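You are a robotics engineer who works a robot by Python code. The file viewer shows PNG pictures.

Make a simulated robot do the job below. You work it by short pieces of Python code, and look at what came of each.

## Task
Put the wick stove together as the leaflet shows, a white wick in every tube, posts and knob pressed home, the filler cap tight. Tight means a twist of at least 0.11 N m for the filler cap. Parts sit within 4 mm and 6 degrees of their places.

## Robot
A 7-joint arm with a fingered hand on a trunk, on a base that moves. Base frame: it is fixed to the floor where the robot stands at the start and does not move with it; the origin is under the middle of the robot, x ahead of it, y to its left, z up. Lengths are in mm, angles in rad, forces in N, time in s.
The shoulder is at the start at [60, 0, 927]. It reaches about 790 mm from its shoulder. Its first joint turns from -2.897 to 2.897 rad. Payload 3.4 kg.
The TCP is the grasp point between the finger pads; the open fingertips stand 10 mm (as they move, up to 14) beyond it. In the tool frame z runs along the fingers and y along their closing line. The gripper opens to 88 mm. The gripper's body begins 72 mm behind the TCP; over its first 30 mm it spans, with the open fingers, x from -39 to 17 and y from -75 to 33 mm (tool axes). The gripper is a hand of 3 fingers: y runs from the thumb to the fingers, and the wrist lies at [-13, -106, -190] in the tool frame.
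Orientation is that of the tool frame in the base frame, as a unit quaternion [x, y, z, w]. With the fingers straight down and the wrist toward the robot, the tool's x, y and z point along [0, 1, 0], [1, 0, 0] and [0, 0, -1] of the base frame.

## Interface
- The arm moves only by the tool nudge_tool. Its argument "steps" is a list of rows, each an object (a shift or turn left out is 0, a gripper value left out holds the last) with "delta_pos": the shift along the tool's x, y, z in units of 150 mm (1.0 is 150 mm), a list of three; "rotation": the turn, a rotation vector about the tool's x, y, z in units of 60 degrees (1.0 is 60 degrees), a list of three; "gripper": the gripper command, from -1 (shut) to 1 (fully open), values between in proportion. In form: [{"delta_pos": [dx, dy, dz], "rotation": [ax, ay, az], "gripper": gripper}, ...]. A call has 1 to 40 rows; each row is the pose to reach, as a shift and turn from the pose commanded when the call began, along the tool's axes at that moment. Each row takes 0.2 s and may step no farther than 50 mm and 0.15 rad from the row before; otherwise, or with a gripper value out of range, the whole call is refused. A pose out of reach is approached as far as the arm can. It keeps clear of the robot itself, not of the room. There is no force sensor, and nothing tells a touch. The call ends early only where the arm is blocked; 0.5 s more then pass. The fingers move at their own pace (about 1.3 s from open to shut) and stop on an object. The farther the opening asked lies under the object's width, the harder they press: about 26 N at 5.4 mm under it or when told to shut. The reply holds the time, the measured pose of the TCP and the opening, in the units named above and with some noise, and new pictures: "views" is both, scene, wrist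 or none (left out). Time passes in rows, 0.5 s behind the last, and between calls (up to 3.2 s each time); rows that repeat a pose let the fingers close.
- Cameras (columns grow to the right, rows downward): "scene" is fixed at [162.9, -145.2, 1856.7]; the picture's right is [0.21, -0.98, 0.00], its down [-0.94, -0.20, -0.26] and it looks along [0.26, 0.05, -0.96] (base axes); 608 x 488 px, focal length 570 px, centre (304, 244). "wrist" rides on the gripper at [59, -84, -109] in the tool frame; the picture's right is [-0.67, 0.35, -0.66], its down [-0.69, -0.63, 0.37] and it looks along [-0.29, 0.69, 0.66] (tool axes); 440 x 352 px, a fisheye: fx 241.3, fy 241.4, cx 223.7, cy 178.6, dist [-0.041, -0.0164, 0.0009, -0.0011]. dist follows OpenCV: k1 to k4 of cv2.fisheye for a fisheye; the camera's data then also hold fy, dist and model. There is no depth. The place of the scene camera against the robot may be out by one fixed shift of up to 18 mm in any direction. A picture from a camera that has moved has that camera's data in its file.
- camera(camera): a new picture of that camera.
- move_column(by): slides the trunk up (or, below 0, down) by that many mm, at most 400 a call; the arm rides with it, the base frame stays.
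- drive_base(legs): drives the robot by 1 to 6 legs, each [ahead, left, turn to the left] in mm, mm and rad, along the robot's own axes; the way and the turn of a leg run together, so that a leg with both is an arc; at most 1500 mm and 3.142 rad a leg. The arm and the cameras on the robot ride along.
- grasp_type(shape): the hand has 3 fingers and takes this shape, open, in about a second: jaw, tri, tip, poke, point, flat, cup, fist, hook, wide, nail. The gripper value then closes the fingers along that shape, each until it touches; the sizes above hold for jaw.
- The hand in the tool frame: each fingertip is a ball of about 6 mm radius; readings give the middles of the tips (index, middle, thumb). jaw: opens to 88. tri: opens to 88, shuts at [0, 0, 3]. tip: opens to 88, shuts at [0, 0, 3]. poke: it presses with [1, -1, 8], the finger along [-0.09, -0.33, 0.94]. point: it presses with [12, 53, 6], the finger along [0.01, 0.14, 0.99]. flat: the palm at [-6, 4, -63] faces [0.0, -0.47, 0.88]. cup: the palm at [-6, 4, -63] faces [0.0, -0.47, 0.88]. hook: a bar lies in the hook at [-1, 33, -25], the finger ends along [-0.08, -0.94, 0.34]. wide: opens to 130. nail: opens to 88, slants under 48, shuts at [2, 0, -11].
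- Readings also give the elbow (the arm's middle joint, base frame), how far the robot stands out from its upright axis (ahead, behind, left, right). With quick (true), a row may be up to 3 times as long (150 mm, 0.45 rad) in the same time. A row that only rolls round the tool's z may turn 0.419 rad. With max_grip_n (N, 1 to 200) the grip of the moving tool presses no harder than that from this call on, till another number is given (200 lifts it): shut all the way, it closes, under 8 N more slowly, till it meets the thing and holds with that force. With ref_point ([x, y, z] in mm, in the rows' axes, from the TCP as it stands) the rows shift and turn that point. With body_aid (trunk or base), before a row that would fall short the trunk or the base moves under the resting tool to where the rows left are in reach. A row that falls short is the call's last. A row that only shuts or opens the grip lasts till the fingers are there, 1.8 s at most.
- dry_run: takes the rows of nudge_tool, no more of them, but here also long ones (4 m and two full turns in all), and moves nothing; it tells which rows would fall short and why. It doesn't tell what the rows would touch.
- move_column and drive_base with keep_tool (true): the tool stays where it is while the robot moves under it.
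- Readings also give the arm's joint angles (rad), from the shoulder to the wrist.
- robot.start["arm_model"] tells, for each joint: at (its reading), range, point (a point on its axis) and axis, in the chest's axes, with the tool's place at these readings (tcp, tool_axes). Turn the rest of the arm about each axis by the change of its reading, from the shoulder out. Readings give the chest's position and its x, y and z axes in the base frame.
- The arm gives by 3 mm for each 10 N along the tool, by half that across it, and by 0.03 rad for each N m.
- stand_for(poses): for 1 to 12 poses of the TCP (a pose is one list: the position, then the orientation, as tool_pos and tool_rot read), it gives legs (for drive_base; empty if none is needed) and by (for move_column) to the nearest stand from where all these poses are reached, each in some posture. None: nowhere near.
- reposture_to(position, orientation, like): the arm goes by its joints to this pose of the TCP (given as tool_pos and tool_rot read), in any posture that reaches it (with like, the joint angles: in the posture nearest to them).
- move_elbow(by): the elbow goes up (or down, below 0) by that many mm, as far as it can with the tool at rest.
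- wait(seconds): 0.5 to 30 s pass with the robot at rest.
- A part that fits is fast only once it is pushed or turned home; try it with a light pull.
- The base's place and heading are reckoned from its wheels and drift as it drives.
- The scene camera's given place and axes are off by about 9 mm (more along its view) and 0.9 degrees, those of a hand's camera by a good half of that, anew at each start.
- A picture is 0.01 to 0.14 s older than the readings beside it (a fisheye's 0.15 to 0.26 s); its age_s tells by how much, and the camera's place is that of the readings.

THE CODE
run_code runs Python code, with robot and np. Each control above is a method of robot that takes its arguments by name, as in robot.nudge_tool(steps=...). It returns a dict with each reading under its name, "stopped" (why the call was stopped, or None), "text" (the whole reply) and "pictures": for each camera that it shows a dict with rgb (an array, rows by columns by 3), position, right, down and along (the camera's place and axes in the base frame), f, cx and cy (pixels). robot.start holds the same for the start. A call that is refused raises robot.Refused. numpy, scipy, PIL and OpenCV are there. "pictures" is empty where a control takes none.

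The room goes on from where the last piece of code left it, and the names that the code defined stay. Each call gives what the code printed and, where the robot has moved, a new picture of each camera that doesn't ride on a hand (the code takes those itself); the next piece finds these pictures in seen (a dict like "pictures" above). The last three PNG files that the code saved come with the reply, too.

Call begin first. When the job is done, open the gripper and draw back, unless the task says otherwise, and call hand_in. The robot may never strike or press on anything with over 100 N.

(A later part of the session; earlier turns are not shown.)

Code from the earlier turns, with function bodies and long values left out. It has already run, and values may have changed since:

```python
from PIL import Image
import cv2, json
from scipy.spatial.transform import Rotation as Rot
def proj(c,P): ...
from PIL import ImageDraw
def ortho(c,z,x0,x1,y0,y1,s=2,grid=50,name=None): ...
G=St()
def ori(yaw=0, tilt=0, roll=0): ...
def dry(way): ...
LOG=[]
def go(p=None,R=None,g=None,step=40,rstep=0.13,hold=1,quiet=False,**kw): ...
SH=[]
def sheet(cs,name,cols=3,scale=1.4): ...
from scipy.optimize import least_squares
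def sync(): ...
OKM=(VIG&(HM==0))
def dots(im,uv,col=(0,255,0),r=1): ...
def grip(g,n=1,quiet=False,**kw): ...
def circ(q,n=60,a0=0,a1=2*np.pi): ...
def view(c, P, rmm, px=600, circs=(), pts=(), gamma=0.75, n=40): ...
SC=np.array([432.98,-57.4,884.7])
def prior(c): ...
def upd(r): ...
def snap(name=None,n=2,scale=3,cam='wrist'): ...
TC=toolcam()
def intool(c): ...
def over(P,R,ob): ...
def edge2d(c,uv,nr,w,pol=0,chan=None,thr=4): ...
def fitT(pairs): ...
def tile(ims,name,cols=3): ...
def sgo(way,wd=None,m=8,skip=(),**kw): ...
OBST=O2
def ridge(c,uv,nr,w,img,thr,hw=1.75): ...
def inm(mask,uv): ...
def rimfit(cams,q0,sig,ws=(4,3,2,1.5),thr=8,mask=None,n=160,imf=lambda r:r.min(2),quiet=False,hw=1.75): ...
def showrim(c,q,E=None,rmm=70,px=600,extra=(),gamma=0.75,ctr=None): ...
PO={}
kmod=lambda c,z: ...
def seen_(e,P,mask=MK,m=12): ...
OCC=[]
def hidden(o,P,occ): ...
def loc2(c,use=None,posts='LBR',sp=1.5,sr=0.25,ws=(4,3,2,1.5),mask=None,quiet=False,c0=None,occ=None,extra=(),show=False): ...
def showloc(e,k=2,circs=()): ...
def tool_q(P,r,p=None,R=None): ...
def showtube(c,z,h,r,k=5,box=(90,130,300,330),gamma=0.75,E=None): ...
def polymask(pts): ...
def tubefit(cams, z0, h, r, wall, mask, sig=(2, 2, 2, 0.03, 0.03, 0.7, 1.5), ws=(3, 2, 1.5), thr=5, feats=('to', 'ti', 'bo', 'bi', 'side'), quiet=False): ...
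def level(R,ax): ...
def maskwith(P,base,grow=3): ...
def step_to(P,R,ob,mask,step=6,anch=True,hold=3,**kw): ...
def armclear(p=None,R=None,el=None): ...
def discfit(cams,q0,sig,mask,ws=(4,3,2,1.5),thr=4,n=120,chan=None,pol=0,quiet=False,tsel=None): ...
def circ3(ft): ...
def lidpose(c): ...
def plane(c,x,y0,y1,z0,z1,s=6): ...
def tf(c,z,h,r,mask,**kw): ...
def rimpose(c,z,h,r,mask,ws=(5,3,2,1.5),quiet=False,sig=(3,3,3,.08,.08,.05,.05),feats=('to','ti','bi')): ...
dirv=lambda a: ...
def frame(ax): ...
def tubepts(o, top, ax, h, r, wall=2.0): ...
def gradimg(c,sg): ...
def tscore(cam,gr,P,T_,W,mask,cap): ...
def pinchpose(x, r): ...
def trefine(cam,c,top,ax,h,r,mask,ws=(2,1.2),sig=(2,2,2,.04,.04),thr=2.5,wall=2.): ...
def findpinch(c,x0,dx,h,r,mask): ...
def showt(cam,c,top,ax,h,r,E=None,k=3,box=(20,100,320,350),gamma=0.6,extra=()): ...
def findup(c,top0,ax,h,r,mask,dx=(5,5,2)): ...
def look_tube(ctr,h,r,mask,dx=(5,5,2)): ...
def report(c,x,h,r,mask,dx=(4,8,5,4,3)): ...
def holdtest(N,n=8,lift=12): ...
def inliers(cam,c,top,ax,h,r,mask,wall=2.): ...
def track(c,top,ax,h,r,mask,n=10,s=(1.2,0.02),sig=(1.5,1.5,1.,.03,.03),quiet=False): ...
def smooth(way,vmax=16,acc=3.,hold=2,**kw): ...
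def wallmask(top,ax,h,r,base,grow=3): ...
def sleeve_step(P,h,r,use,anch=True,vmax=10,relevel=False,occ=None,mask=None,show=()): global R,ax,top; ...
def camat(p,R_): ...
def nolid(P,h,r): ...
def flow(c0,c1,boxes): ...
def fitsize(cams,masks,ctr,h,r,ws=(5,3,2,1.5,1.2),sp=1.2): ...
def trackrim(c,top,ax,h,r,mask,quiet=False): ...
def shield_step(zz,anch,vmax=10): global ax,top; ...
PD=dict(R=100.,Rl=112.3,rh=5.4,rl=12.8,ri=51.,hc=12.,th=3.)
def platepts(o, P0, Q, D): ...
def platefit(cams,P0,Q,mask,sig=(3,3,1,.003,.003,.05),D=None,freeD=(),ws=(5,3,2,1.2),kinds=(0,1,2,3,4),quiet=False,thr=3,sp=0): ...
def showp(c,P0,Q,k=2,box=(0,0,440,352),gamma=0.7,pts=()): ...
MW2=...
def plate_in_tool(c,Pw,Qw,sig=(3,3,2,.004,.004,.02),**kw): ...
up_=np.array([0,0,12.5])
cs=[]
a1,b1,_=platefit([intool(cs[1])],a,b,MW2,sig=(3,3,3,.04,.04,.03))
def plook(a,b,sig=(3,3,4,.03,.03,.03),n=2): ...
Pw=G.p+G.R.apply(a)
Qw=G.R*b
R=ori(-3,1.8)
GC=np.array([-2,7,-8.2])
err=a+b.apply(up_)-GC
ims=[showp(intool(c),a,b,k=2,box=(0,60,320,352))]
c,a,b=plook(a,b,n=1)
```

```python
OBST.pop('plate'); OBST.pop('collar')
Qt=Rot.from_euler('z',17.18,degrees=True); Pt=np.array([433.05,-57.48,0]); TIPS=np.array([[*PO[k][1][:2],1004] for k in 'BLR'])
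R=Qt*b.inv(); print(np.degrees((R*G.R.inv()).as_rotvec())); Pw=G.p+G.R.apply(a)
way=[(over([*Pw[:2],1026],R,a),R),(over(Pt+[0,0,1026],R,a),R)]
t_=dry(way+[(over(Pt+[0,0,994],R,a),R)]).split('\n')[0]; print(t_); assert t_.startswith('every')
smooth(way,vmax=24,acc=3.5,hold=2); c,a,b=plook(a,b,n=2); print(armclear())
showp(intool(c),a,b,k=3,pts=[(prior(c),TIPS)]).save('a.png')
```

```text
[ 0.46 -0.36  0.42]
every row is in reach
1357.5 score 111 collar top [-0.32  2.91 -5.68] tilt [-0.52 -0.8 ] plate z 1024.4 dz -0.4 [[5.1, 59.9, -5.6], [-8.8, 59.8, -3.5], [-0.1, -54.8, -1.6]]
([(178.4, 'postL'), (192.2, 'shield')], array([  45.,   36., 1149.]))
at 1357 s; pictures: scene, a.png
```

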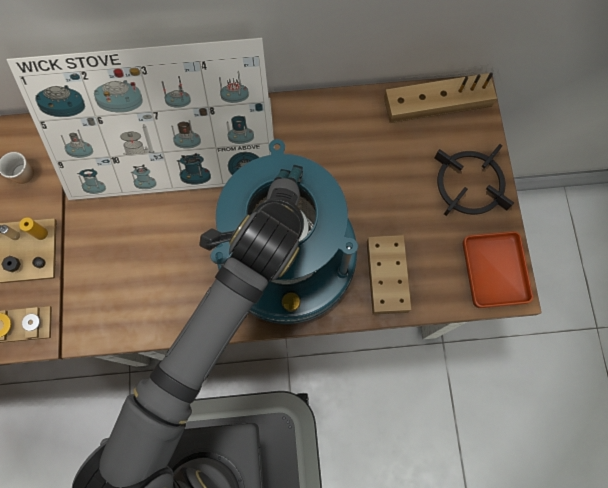

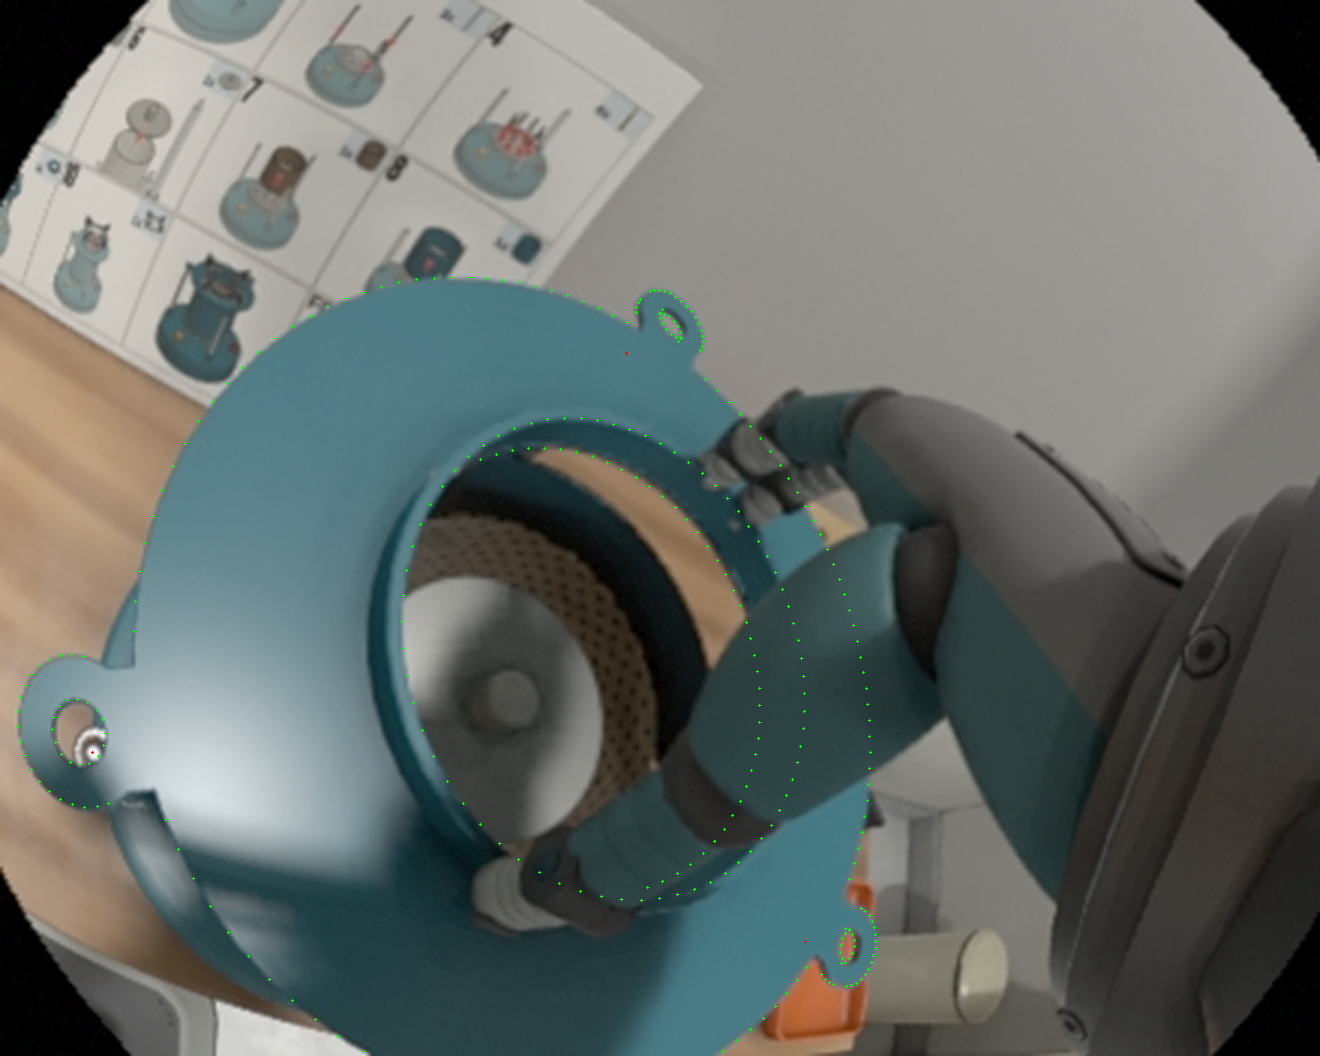

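```python
R=Qt*b.inv(); dv=G.mp-G.p; print(dv)
go(over(Pt+[0,0,1008]-0.5*dv*[1,1,0],R,a),R,step=7,hold=1,quiet=True); c1=snap(n=1)
go(G.p+[0,0,-8],step=3,hold=1,quiet=True); c2_=snap(n=1); print(G.mp-G.p,G.last['fingertips'])
ims=[]
for c in (c1,c2_):
    e=prior(c)
    for P in TIPS: ims.append(view(e,P-[0,0,3],22,440,[[*P[:2],1004,0.6]],n=8))
tile(ims,'a.png',3)
a,b,_=platefit([intool(c2_)],a,b,MW2,sig=(3,3,3,.03,.03,.03),ws=(4,3,2,1.2)); print(a+b.apply(up_),G.mp+G.mR.apply(a)-Pt,np.degrees((G.mR*b*Qt.inv()).as_rotvec()))
```

```text
[-1.11 -1.17 -0.4 ]
[ 0.46  0.05 -2.03] [[5.1, 59.9, -5.6], [-8.8, 59.8, -3.5], [0.0, -55.3, -1.9]]
plate [-0.86  3.22  6.7 ] rot [ 0.05 -1.67 -0.21] {} n [45, 40, 23, 30, 15] med 0.23
[-0.57  2.8  -5.79] [  0.89   0.05 998.09] [-1.43 -0.01  0.33]
at 1360 s; pictures: scene, a.png
```

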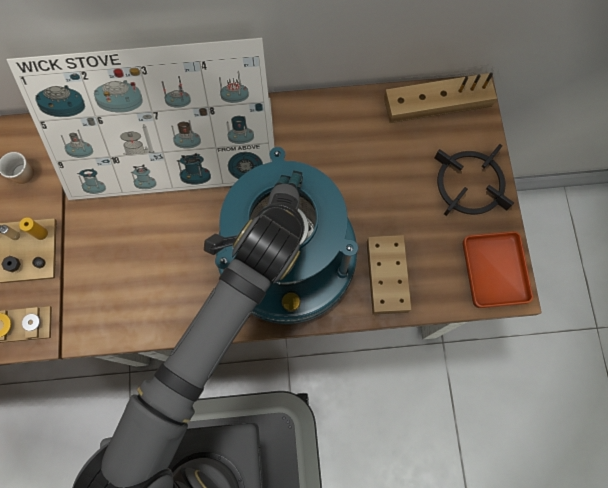

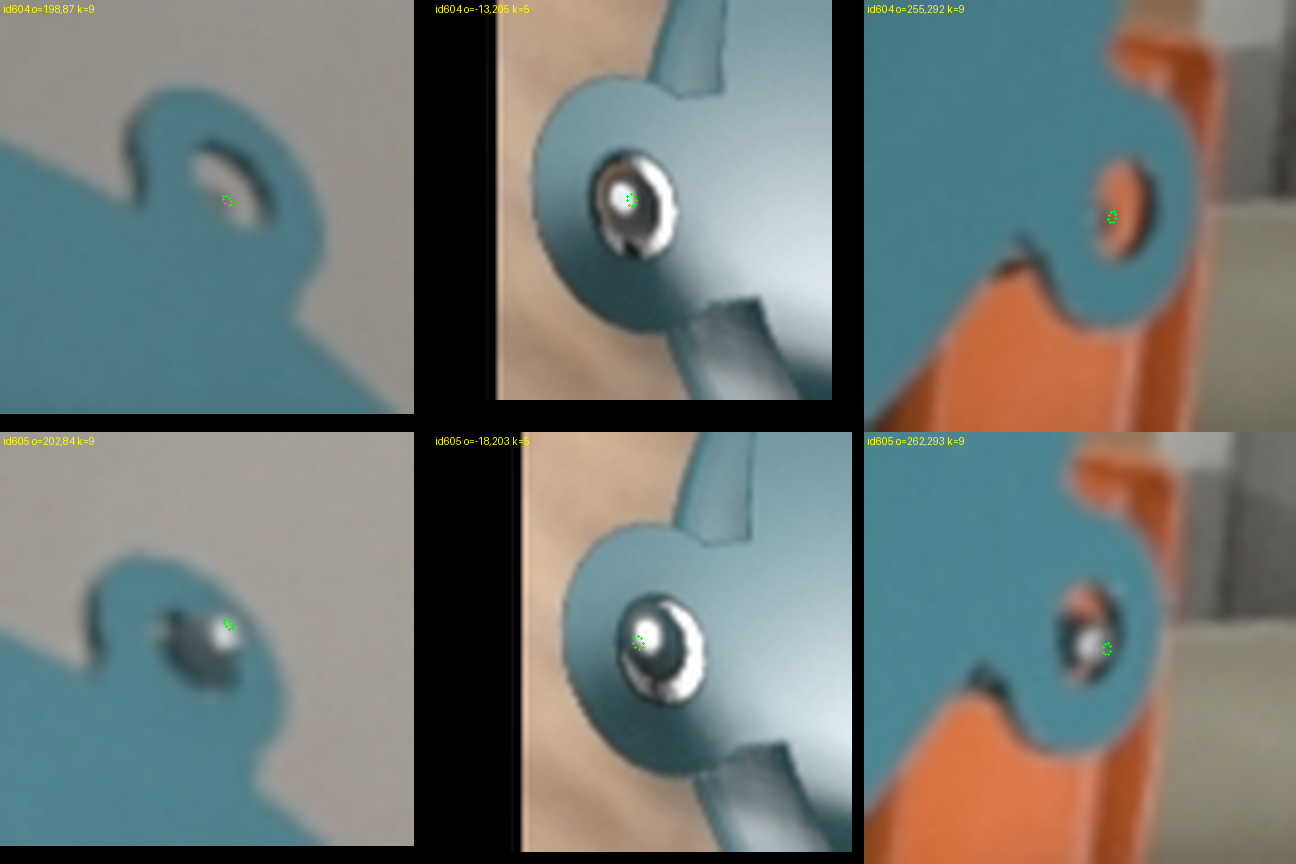

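```python
go(G.p+[0,0,-5],step=2,hold=2,quiet=True); c,a,b=plook(a,b,n=1); print(G.mp+G.mR.apply(a)-Pt,np.degrees((G.mR*b*Qt.inv()).as_rotvec()))
grip(1,n=3,max_grip_n=200); go(G.p+[0,0,25],step=7,hold=3,quiet=True); c=snap(n=3); e=prior(c)
a_,b_,_=platefit([e],Pt+[0,0,994.7],Qt,MW2,sig=(3,3,3,.03,.03,.03),ws=(4,3,2,1.2))
tile([view(e,P-[0,0,5],22,440,[[*P[:2],1004,0.6],[*P[:2],994.7,5.6]],n=10) for P in TIPS]+[showp(e,a_,b_,k=1)],'a.png',4)
```

```text
1360.8 score 107 collar top [-0.67  2.62 -6.31] tilt [0.39 0.44] plate z 995.8 dz 0.2 [[5.1, 59.9, -5.6], [-8.8, 59.8, -3.5], [0.0, -55.3, -1.9]]
[  0.75   1.52 995.82] [-0.3   0.21  0.32]
w 129.4 tips [[4.7, 71.4, -11.5], [-9.3, 71.0, -11.1], [-0.7, -71.4, -12.8]] err [-1.33 -0.28 -1.43]
plate [433.63 -57.1  996.36] rot [0.01 0.23 0.24] {} n [48, 39, 27, 39, 20] med 0.26
at 1364 s; pictures: scene, a.png
```

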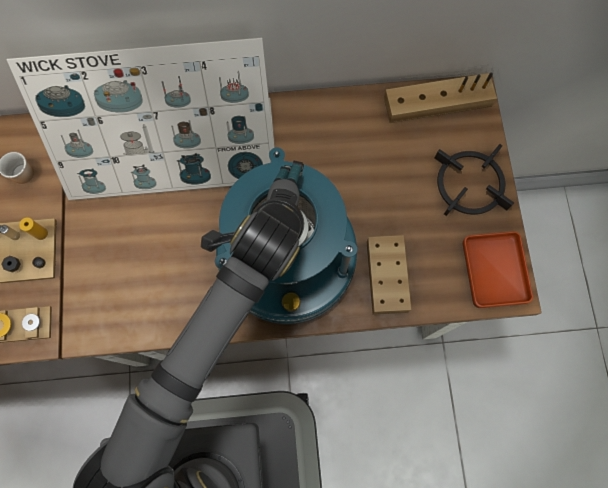

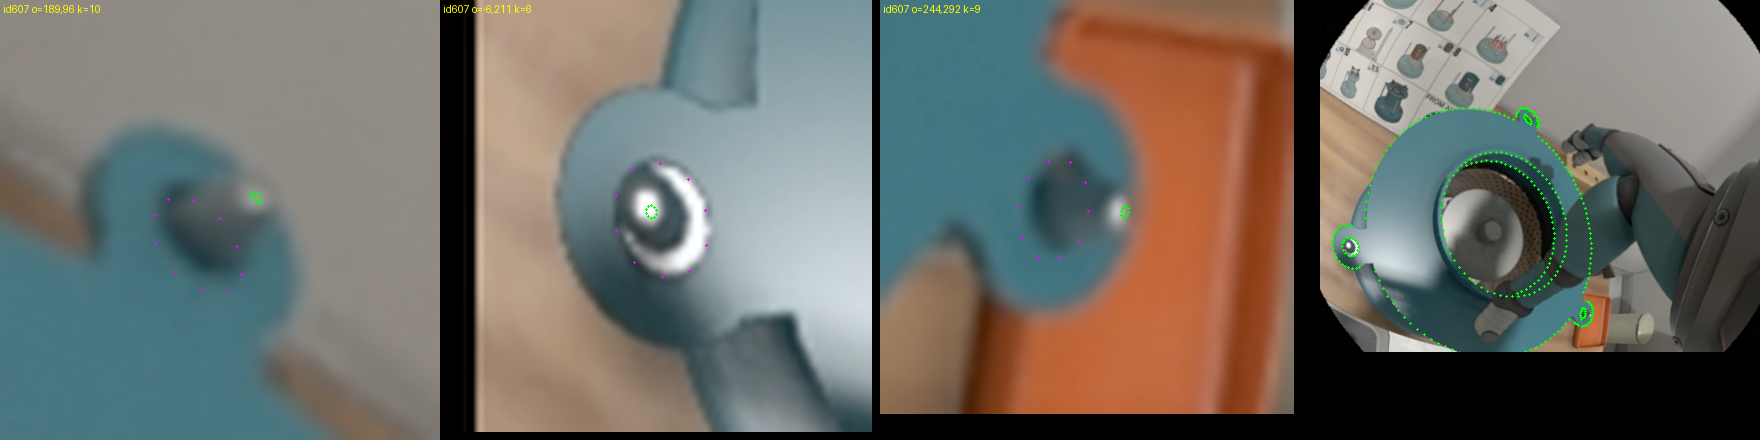

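```python
OBST['plate']=(433.3,-57.3,992,997,100); OBST['collar']=(433.3,-57.3,995,1009,55.2,52.3); OBST['grate']=(660,-390,760,800,92)
for k in 'LBR': OBST['lug'+k]=(*PO[k][1][:2],992,997,13)
sgo([(G.p+[-20,0,70],ori(5))],wd=130,hold=0,quiet=True); r=robot.grasp_type(shape='jaw'); upd(r); grip(1,n=1,quiet=True)
r=robot.move_column(by=110); upd(r); sync()
r=robot.drive_base(legs=[[0,-400,0],[70,0,0]]); upd(r); sync(); print(r['stopped'],G.p,r['robot x, y, heading'],r['chest position'])
prs=[]; OCC[:]=[(SC[0],SC[1],869,985,70),(SC[0],SC[1],990,1000,102)]
for p,R_ in [([500,-140,1100],ori(30)),([490,-110,1090],ori(55))]:
    sgo([(p,R_)],hold=3,quiet=True); c=snap(n=3); prs.append(c); print(G.last['joint angles'],armclear())
sheet(prs,'a.png',2,2)
```

```text
None [ 589.91 -419.51 1204.79] [94.4, -373.9, 0.275] [98.3, -374.5, 1006.9]
[-0.902, -0.22, -0.55, 1.798, -0.223, 0.894, 0.176] ([(239.7, 'postR'), (245.9, 'lugR')], array([ 165., -391., 1269.]))
[-1.038, -0.14, -0.752, 1.747, 0.182, 0.904, -0.478] ([(230.5, 'postR'), (236.4, 'lugR')], array([ 181., -374., 1265.]))
at 1376 s; pictures: scene, a.png
```

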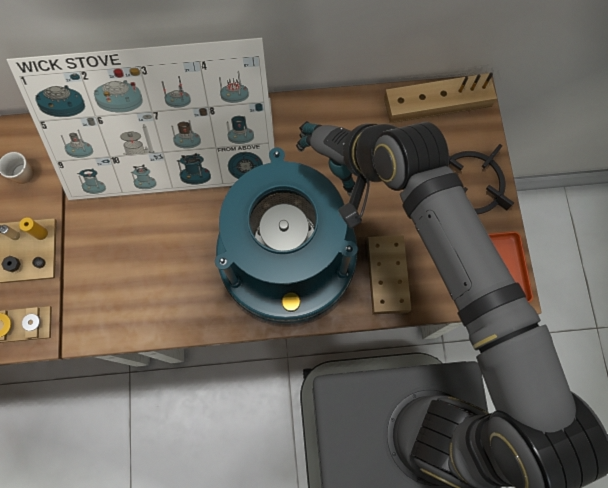

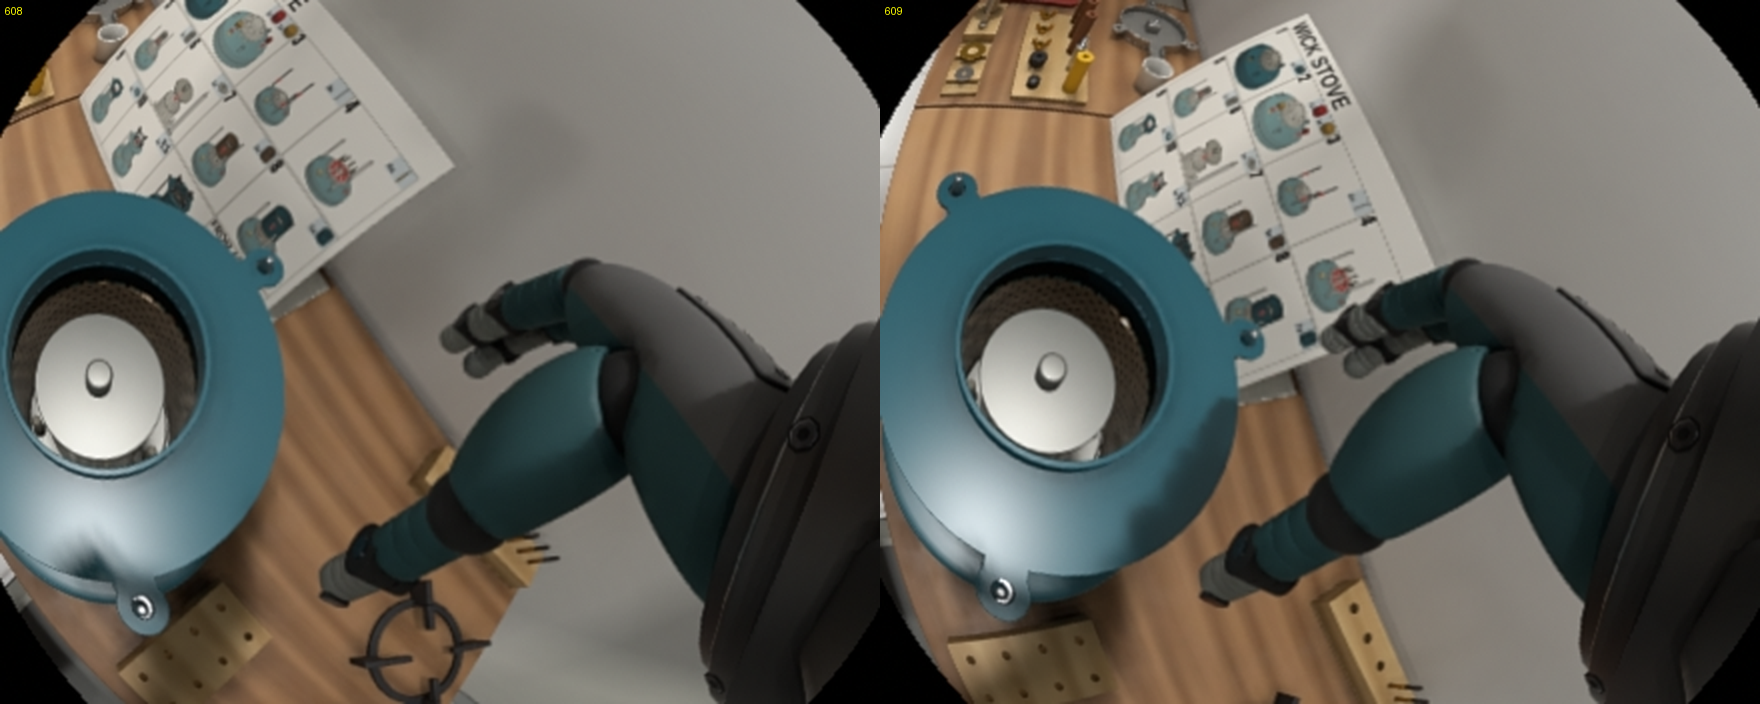

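```python
PW=np.array([433.4,-57.3,995.7]); QW=Rot.from_euler('z',17.3,degrees=True)
def loc3(c,mask=OKM,sig=(5,5,2,.004,.004,.015),ws=(8,5,3,2,1.2),kinds=(0,1,3),quiet=False):
    e=prior(c); a,b,_=platefit([e],PW,QW,mask,sig=sig,ws=ws,kinds=kinds,quiet=quiet); Q=QW*b.inv()
    e=dict(e); e['position']=PW+Q.apply(e['position']-a)
    for k in('right','down','along'): e[k]=Q.apply(e[k])
    return e
pr=[(c,loc3(c)) for c in prs]; fitT(pr); sync()
GP=[]
for p,R_ in [([640,-330,1050],ori(15)),([670,-400,900],ori(0)),([650,-390,860],ori(-35)),([660,-400,860],ori(35))]:
    sgo([(p,R_)],hold=3,quiet=True,step=30); GP.append(snap(n=3)); print(G.last['joint angles'],armclear())
sheet(GP,'a.png',2,2)
```

```text
plate [429.88 -55.11 994.2 ] rot [ 0.11 -0.07  0.22] {} n [74, 39, 0, 65, 0] med 0.11
plate [430.49 -54.26 994.28] rot [0.03 0.07 0.13] {} n [92, 56, 0, 66, 0] med 0.13
rot [[-0.11  0.07  0.65]
 [-0.03 -0.07  0.74]]
t [[ 0.11 -3.9   1.27]
 [-0.92 -5.09  1.01]]
T [-0.4  -4.5   1.14] 0.6943181580884701
[-0.648, 0.264, -1.126, 1.625, 0.616, 0.86, -0.641] ([(249.0, 'postR'), (251.0, 'lugR')], array([ 232., -313., 1256.]))
[-0.288, 0.543, -0.871, 1.785, 1.049, 0.524, -0.894] ([(189.5, 'lugR'), (189.6, 'postR')], array([ 305., -300., 1221.]))
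[-0.719, 0.89, -1.237, 1.869, 0.927, 0.49, 0.037] ([(91.8, 'postR'), (93.3, 'lugR')], array([ 300., -200., 1162.]))
[0.14, 0.618, -0.518, 1.67, 1.18, 0.826, -1.648] ([(202.9, 'grate'), (211.7, 'lugR')], array([ 337., -347., 1203.]))
at 1384 s; pictures: scene, a.png
```

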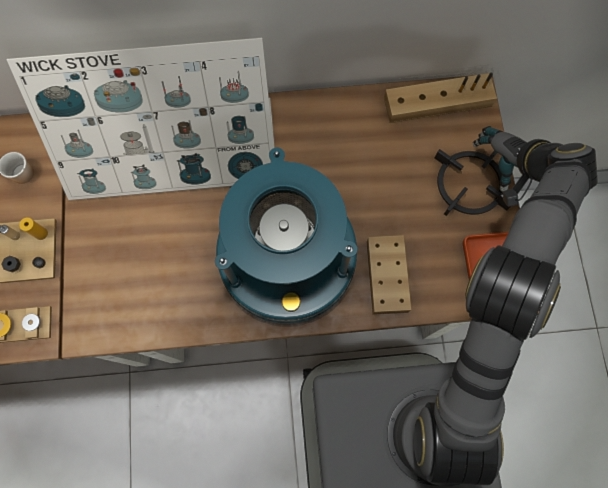

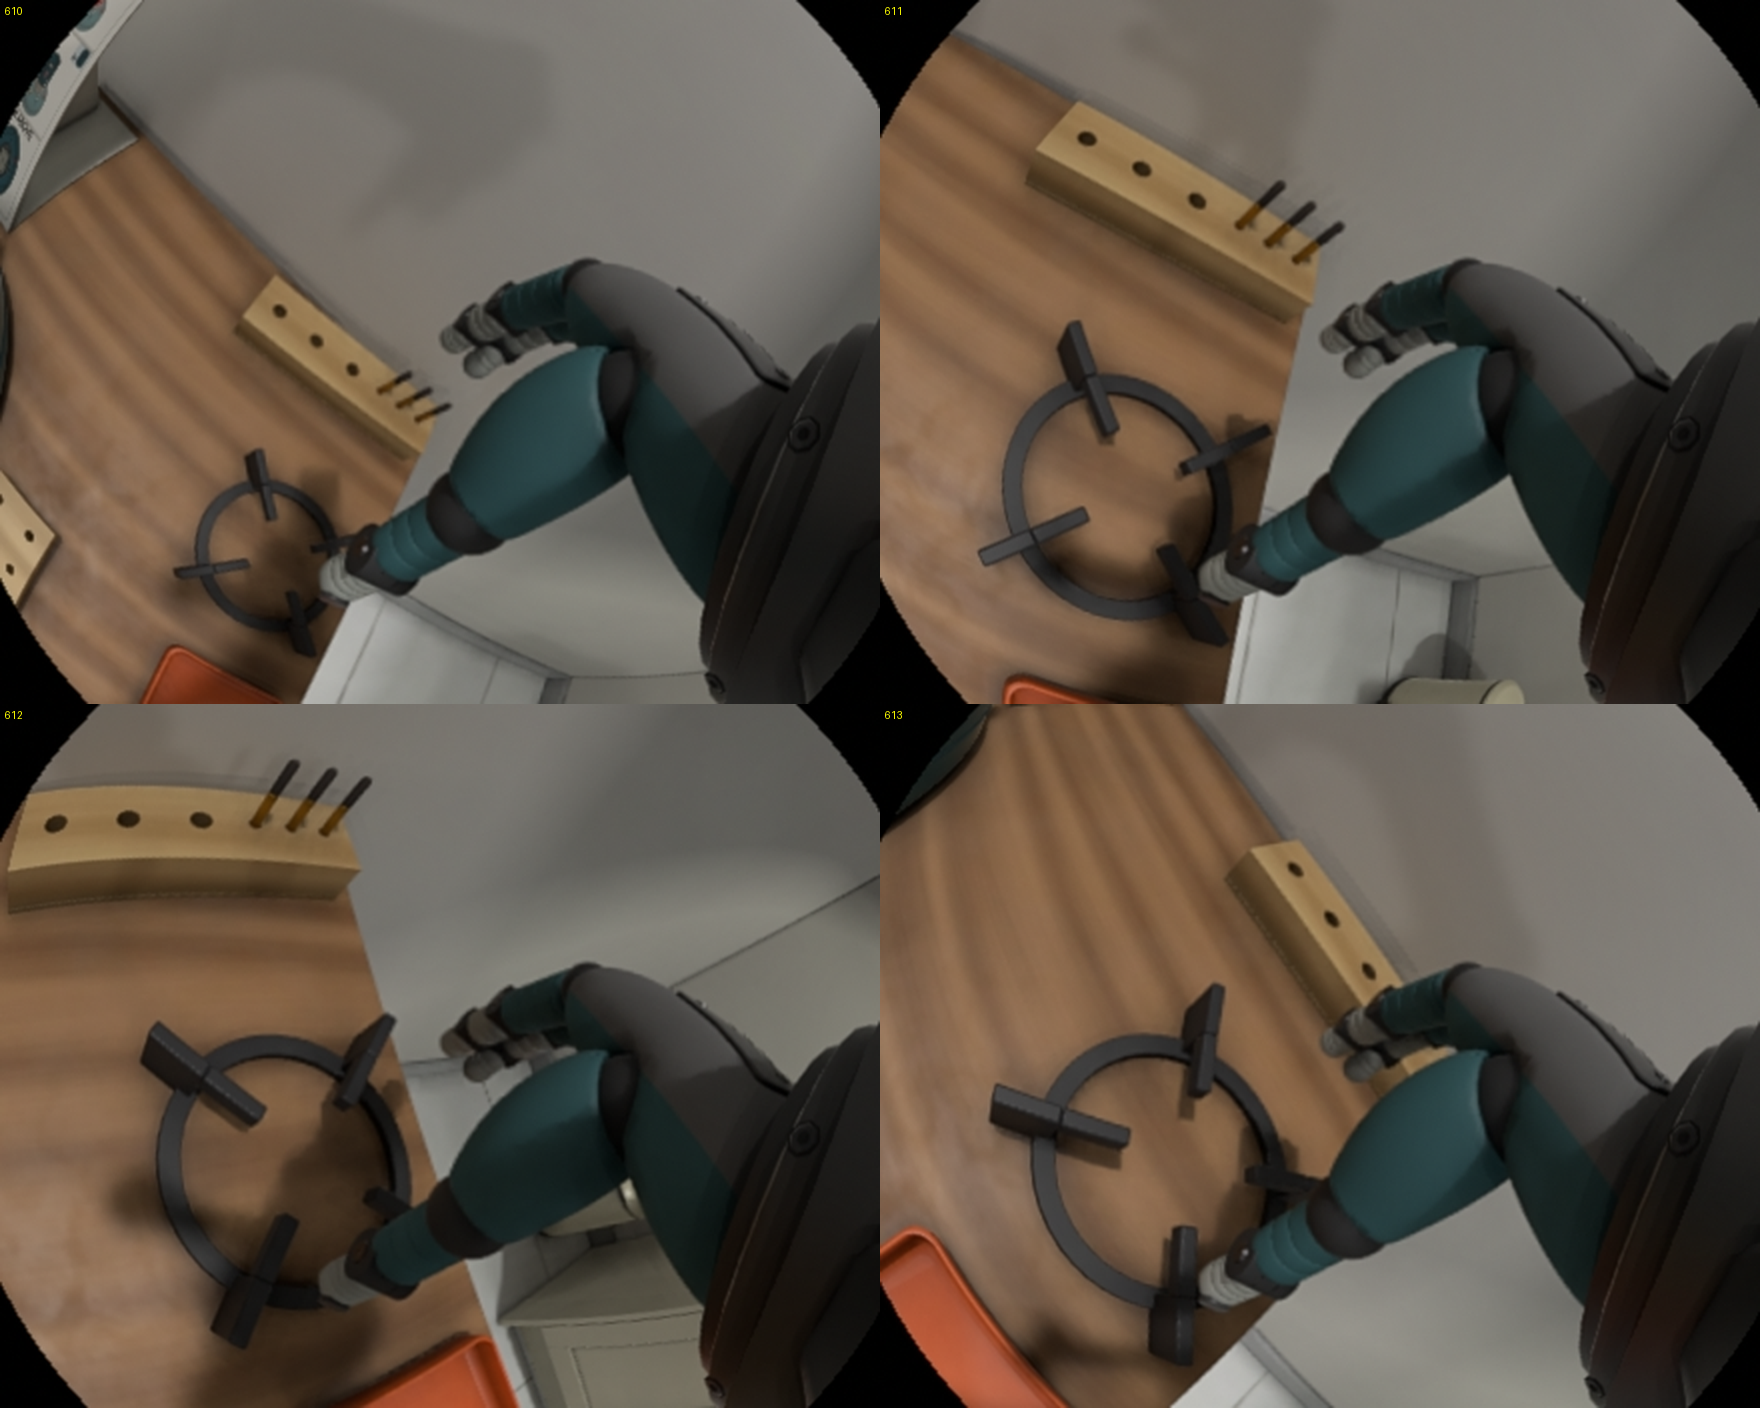

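```python
EG=[prior(c) for c in GP]+[prior(SH[i]) for i in (564,565,555)]
tile([ortho(e,766,560,760,-490,-290,s=4.4,grid=20).point(lambda v:int(255*(v/255)**0.6)) for e in (EG[1],EG[2],EG[3],EG[0])],'a.png',2)
print([e['position'].round() for e in EG])
```

```text
[array([ 545., -300., 1163.]), array([ 585., -346., 1015.]), array([ 612., -297.,  975.]), array([ 559., -403.,  974.]), array([ 664., -255., 1027.]), array([ 685., -205., 1028.]), array([ 778., -120., 1005.])]
at 1384 s; pictures: a.png
```

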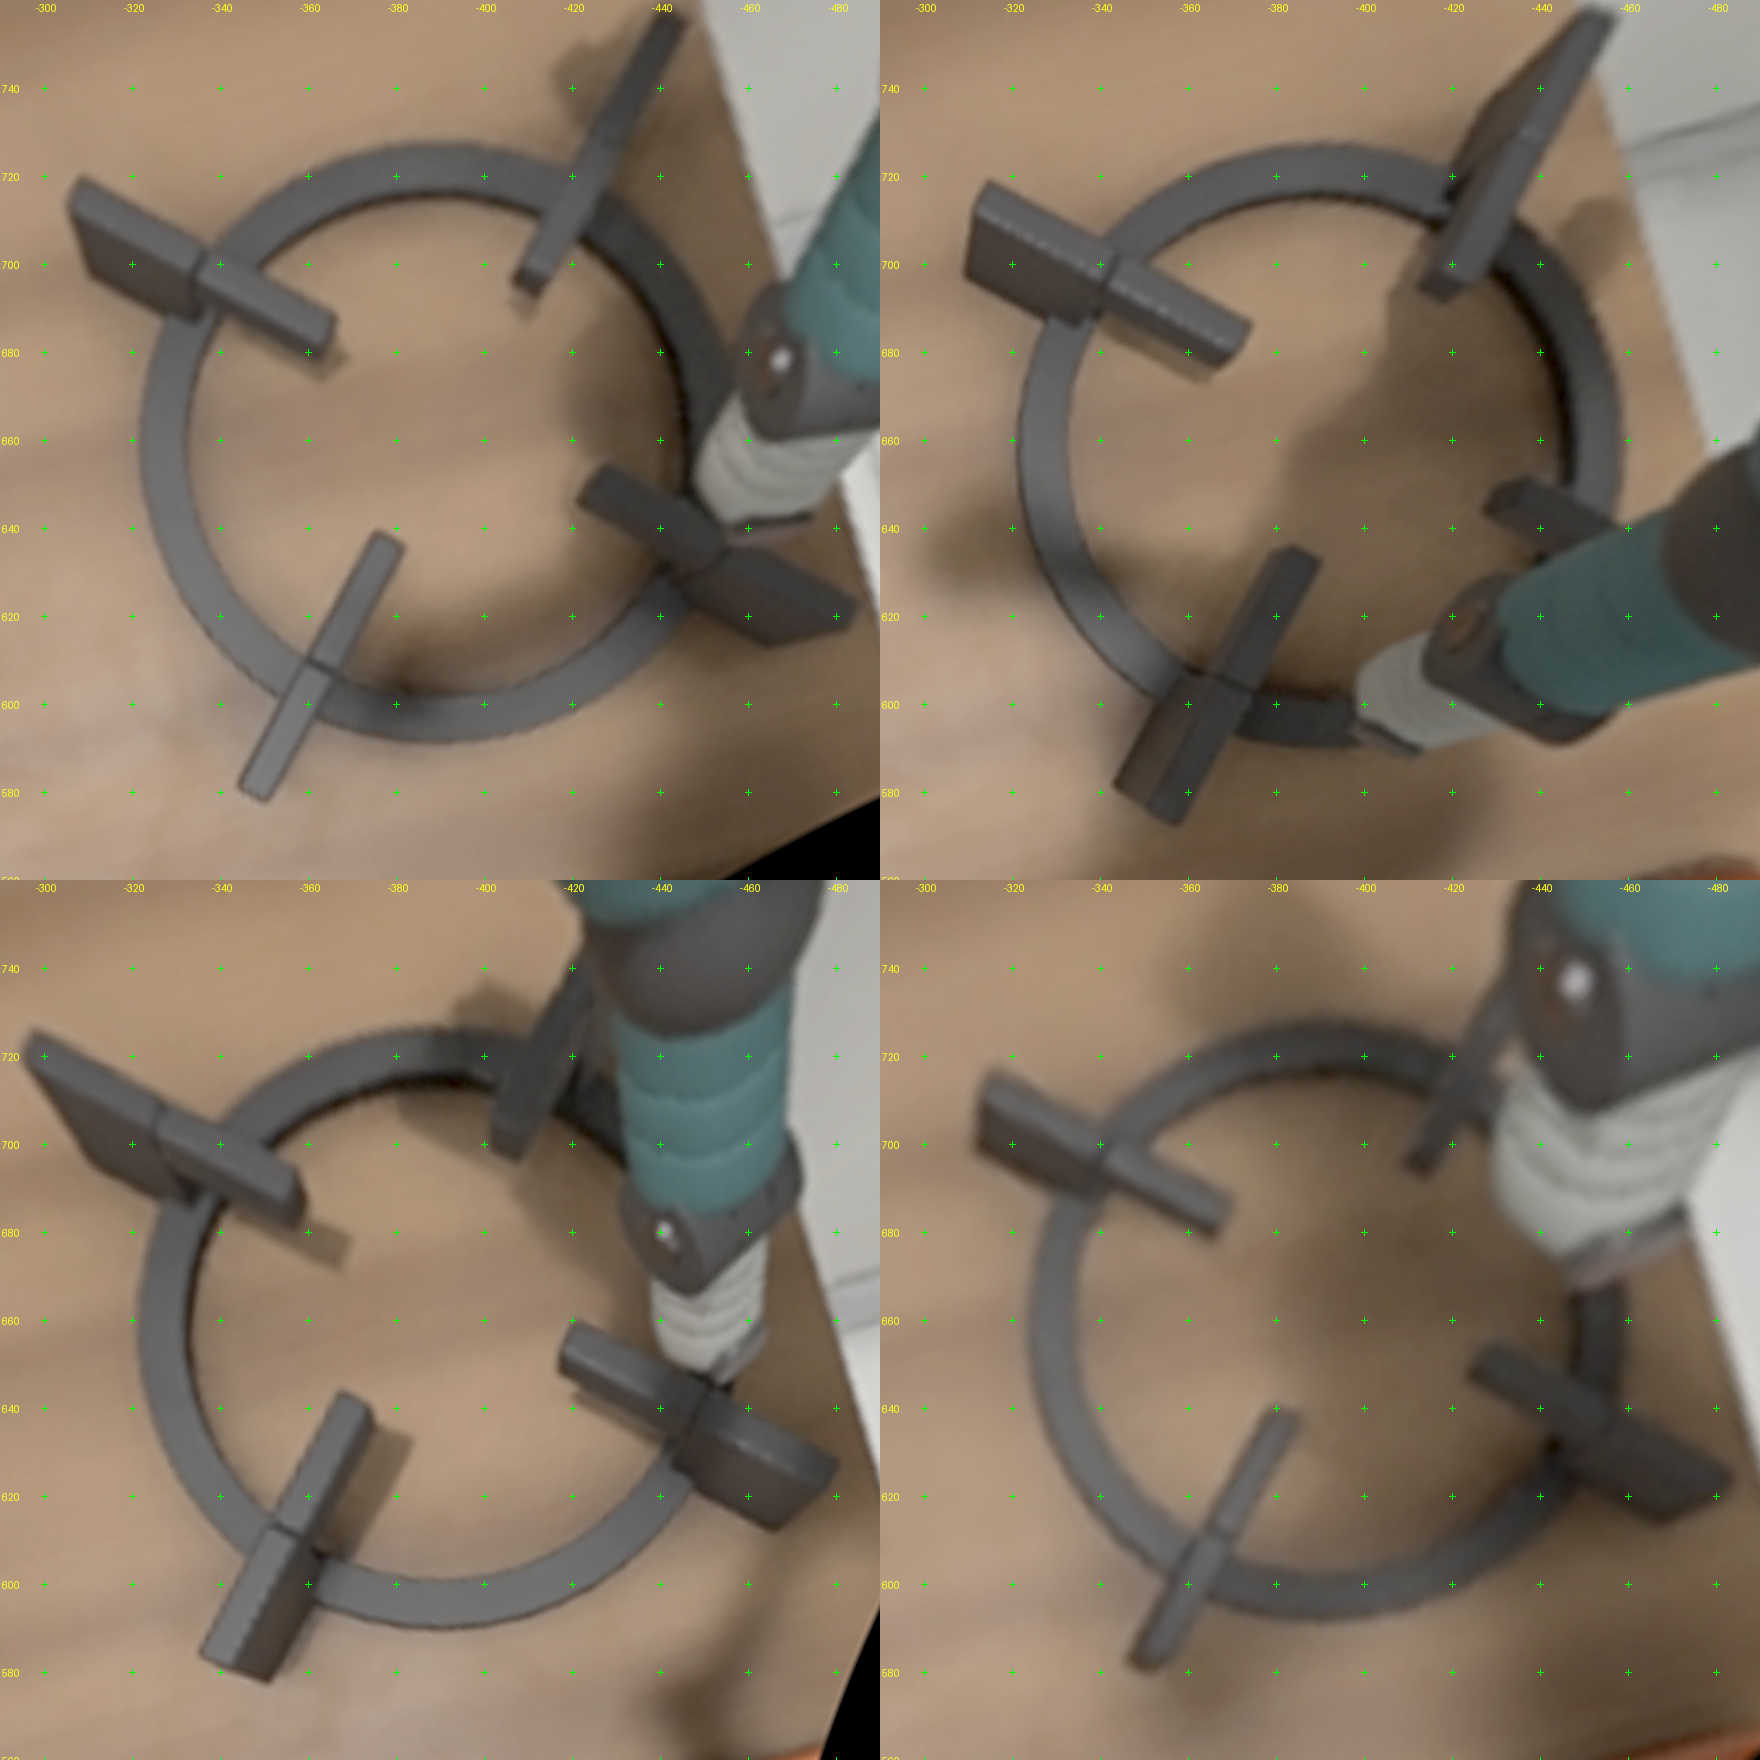

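```python
def wingplane(e,ctr,ang,side,s=10):
    u=dirv(ang); n=dirv(ang+90); Rr,Z=np.meshgrid(20+(np.arange(80*s)+.5)/s,805-(np.arange(50*s)+.5)/s)
    P=np.r_[ctr[:2],0]+Rr.ravel()[:,None]*u+side*3.5*n+Z.ravel()[:,None]*[0,0,1]; uv=proj(e,P).astype(np.float32)
    img=cv2.remap(e['rgb'],uv[:,0].reshape(Z.shape),uv[:,1].reshape(Z.shape),cv2.INTER_CUBIC); im=Image.fromarray((255*np.clip(img/130,0,1)**0.7).astype(np.uint8)); dr=ImageDraw.Draw(im)
    for r_ in range(20,100,10):
        dr.text(((r_-20)*s,0),str(r_),fill=(255,255,0))
        for z_ in range(760,805,5): dr.ellipse([(r_-20)*s-1,(805-z_)*s-1,(r_-20)*s+1,(805-z_)*s+1],fill=(0,255,0))
    for z_ in range(760,805,10): dr.text((0,(805-z_)*s-5),str(z_),fill=(255,255,0))
    return im
cg=[]
for e in EG[1:4]:
    q,_=discfit([e],[659.5,-390,765,68,0,0],[3,3,.01,1,1e-4,1e-4],OKM,ws=(3,2,1.5),pol=1); cg.append(q)
tile([wingplane(EG[3],cg[2],62,1),wingplane(EG[2],cg[1],62,1),wingplane(EG[3],cg[2],242,-1),wingplane(EG[1],cg[0],242,-1)],'a.png',2)
```

```text
disc [ 659.64 -390.14  765.     68.97] [-0.  0.] n [92] med 0.11
disc [ 658.58 -390.62  765.     69.67] [-0.  0.] n [79] med 0.18
disc [ 658.74 -389.82  765.     69.25] [-0. -0.] n [78] med 0.15
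at 1384 s; pictures: a.png
```

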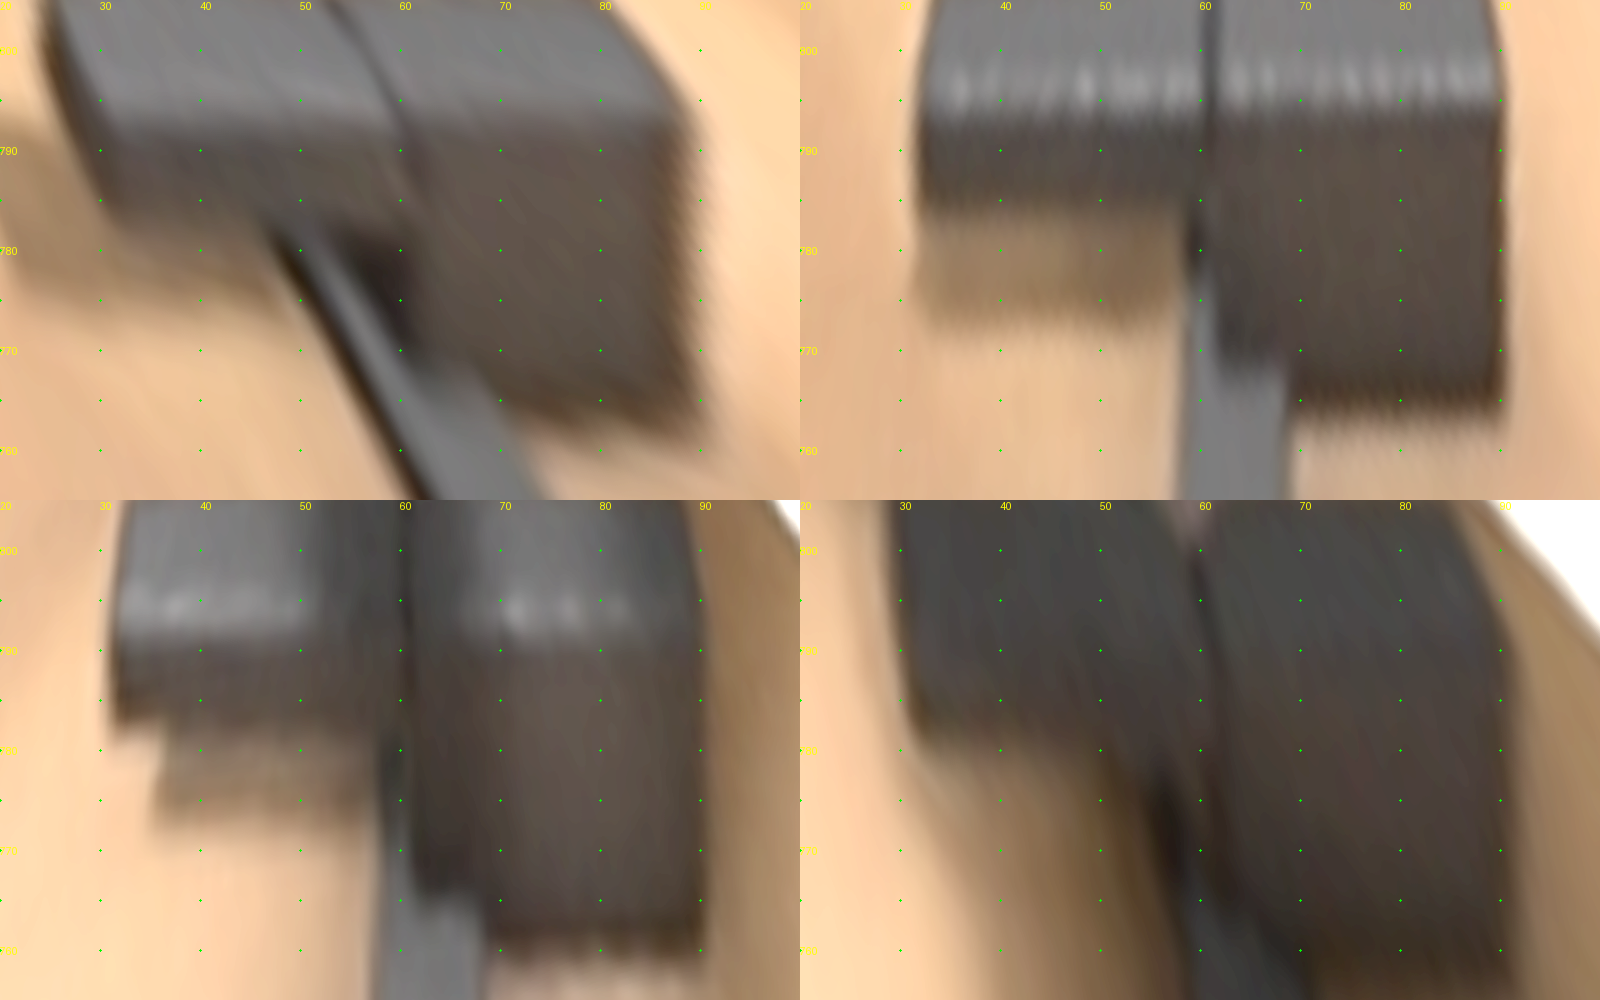

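```python
GD=dict(ro=68.5,ri=57.7,hr=5.,w=3.5,r0=31.,r1=60.5,r2=90.,h=32.,ha=22.)
def grategeo(D):
    P=[];T_=[];quads=[]; t=np.linspace(0,2*np.pi,96,endpoint=False); u=np.c_[np.cos(t),np.sin(t),0*t]; tg=np.c_[-np.sin(t),np.cos(t),0*t]; C={}
    for k in('ro','ri'):
        for z in(0,D['hr']): C[k,z>0]=D[k]*u+[0,0,z]; P.append(C[k,z>0]); T_.append(tg)
    nx=lambda A:np.roll(A,-1,0)
    for A,B in((C['ro',1],C['ri',1]),(C['ro',0],C['ro',1]),(C['ri',0],C['ri',1])): quads.append(np.stack([A,nx(A),nx(B),B],1))
    for a in (0,90,180,270):
        Q=Rot.from_euler('z',a,degrees=True)
        for x0,x1,z0,z1 in((D['r1'],D['r2'],0,D['h']),(D['r0'],D['r1'],D['ha'],D['h'])):
            V=np.array([[x,y,z] for x in(x0,x1) for y in(-D['w'],D['w']) for z in(z0,z1)]); V=Q.apply(V)
            quads.append(V[np.array([[0,1,3,2],[4,5,7,6],[0,1,5,4],[2,3,7,6],[1,3,7,5],[0,2,6,4]])])
            for i,j,n in[(0,4,7),(1,5,7),(2,6,7),(3,7,7),(0,2,1),(1,3,1),(4,6,1),(5,7,1)]+[(i,i+1,6 if z0==0 else 1) for i in(0,2,4,6)]:
                s=((np.arange(n)+0.5)/n*0.8+0.1)[:,None]; P.append(V[i]+(V[j]-V[i])*s); T_.append(np.tile((V[j]-V[i])/np.linalg.norm(V[j]-V[i]),(n,1)))
    return np.concatenate(P),np.concatenate(T_),np.concatenate(quads)
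def gratesil(c,P0,Q,D,k=4):
    P,T_,qd=grategeo(D); P=P0+Q.apply(P); T_=Q.apply(T_); m=np.zeros((352*k,440*k),np.uint8); U=(proj(c,P0+Q.apply(qd.reshape(-1,3)))+0.5)*k-0.5
    for q in np.round(U.reshape(-1,4,2)*16).astype(np.int32): cv2.fillConvexPoly(m,q,1,shift=4)
    uv=proj(c,P); tg=proj(c,P+0.3*T_)-uv; tg/=np.linalg.norm(tg,axis=1)[:,None]+1e-9; nr=np.c_[tg[:,1],-tg[:,0]]
    at=lambda X:m[np.clip(np.round((X[:,1]+.5)*k-.5).astype(int),0,352*k-1),np.clip(np.round((X[:,0]+.5)*k-.5).astype(int),0,440*k-1)]>0
    fa=~at(uv+0.6*nr)&~at(uv+2.5*nr); fb=~at(uv-0.6*nr)&~at(uv-2.5*nr); nr[fb]*=-1
    return fa^fb,uv,nr,m
def gratefit(cams,P0,Q,mask,sig=(3,3,1,.003,.003,.05),freeD=(),sp=0,ws=(5,3,2,1.2),quiet=False,thr=3):
    D=dict(GD); n=len(cams); sig=np.r_[sig,[1.5]*len(freeD),[sp]*(3*n if sp else 0)]; z=np.zeros(len(sig)); m=6+len(freeD)
    def f(z,i=None): return P0+z[:3]+(z[m+3*i:m+3*i+3] if sp and i is not None else 0),Rot.from_rotvec(z[3:6])*Q,{**D,**{k:D[k]+v for k,v in zip(freeD,z[6:m])}}
    Pfix=None if freeD else grategeo(D)[0]
    for w_ in ws:
        S=[]
        for i,c in enumerate(cams):
            vis,uv,nr,_=gratesil(c,*f(z,i)); ok,e=edge2d(c,uv,nr,w_,pol=1,thr=thr); ok&=vis&inm(mask,uv); S.append((ok,e[ok],nr[ok]))
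        def rr(z):
            Pl=grategeo(f(z)[2])[0] if freeD else Pfix; return np.concatenate([((proj(cams[i],f(z,i)[0]+f(z)[1].apply(Pl[ok]))-e)*nr).sum(1) for i,(ok,e,nr) in enumerate(S)])
        def res(z):
            x=rr(z); return np.r_[np.sign(x)*np.sqrt(np.log1p((x/0.4)**2))*0.8,z/sig]
        z=least_squares(res,z,x_scale=sig).x
    a,b,D=f(z); sc=np.exp(-(rr(z)/0.5)**2).sum()
    if not quiet: print('grate',a,'rot',np.degrees(z[3:6]),{k:round(float(D[k]),2) for k in freeD},'n',len(rr(z)),'score',round(sc),'med',np.median(abs(rr(z))).round(2))
    return a,b,D,sc
def showg(c,P0,Q,k=2,box=(0,0,440,352),gamma=0.65,extra=()):
    u0,v0,u1,v1=box; im=Image.fromarray((255*(c['rgb'][v0:v1,u0:u1]/255)**gamma).astype(np.uint8)).resize(((u1-u0)*k,(v1-v0)*k),Image.LANCZOS); f=lambda uv:(uv-[u0,v0]+0.5)*k-0.5
    vis,uv,nr,_=gratesil(c,P0,Q,GD); dots(im,f(uv[vis]),(0,255,0),1)
    for cm,q in extra: dots(im,f(proj(cm,circ(q,60))),(255,255,0),1)
    return im
Gp,Gq,D,_=gratefit(EG[:4],np.array([659.2,-390.2,760.3]),Rot.from_euler('z',62,degrees=True),OKM,sig=(3,3,.01,1e-4,1e-4,.05),freeD=tuple(GD),sp=1.2); GD.update(D); print(Gq.as_euler('zyx',degrees=True))
ims=[]
for e in EG[2:4]: a,b,_,_=gratefit([e],Gp,Gq,OKM); ims.append(showg(e,a,b,4,(40,120,260,345)))
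tile(ims,'a.png',2)
```

```text
grate [ 659.43 -390.58  760.3 ] rot [ 0.   -0.   -0.55] {'ro': 69.07, 'ri': 57.22, 'hr': 4.18, 'w': 3.94, 'r0': 30.77, 'r1': 59.56, 'r2': 90.63, 'h': 31.33, 'ha': 21.69} n 1181 score 668 med 0.37
[61.45 -0.    0.  ]
grate [ 658.61 -390.11  762.01] rot [ 0.02 -0.04 -0.13] {} n 235 score 194 med 0.16
grate [ 658.81 -389.69  760.98] rot [0.06 0.06 0.2 ] {} n 236 score 197 med 0.14
at 1384 s; pictures: a.png
```

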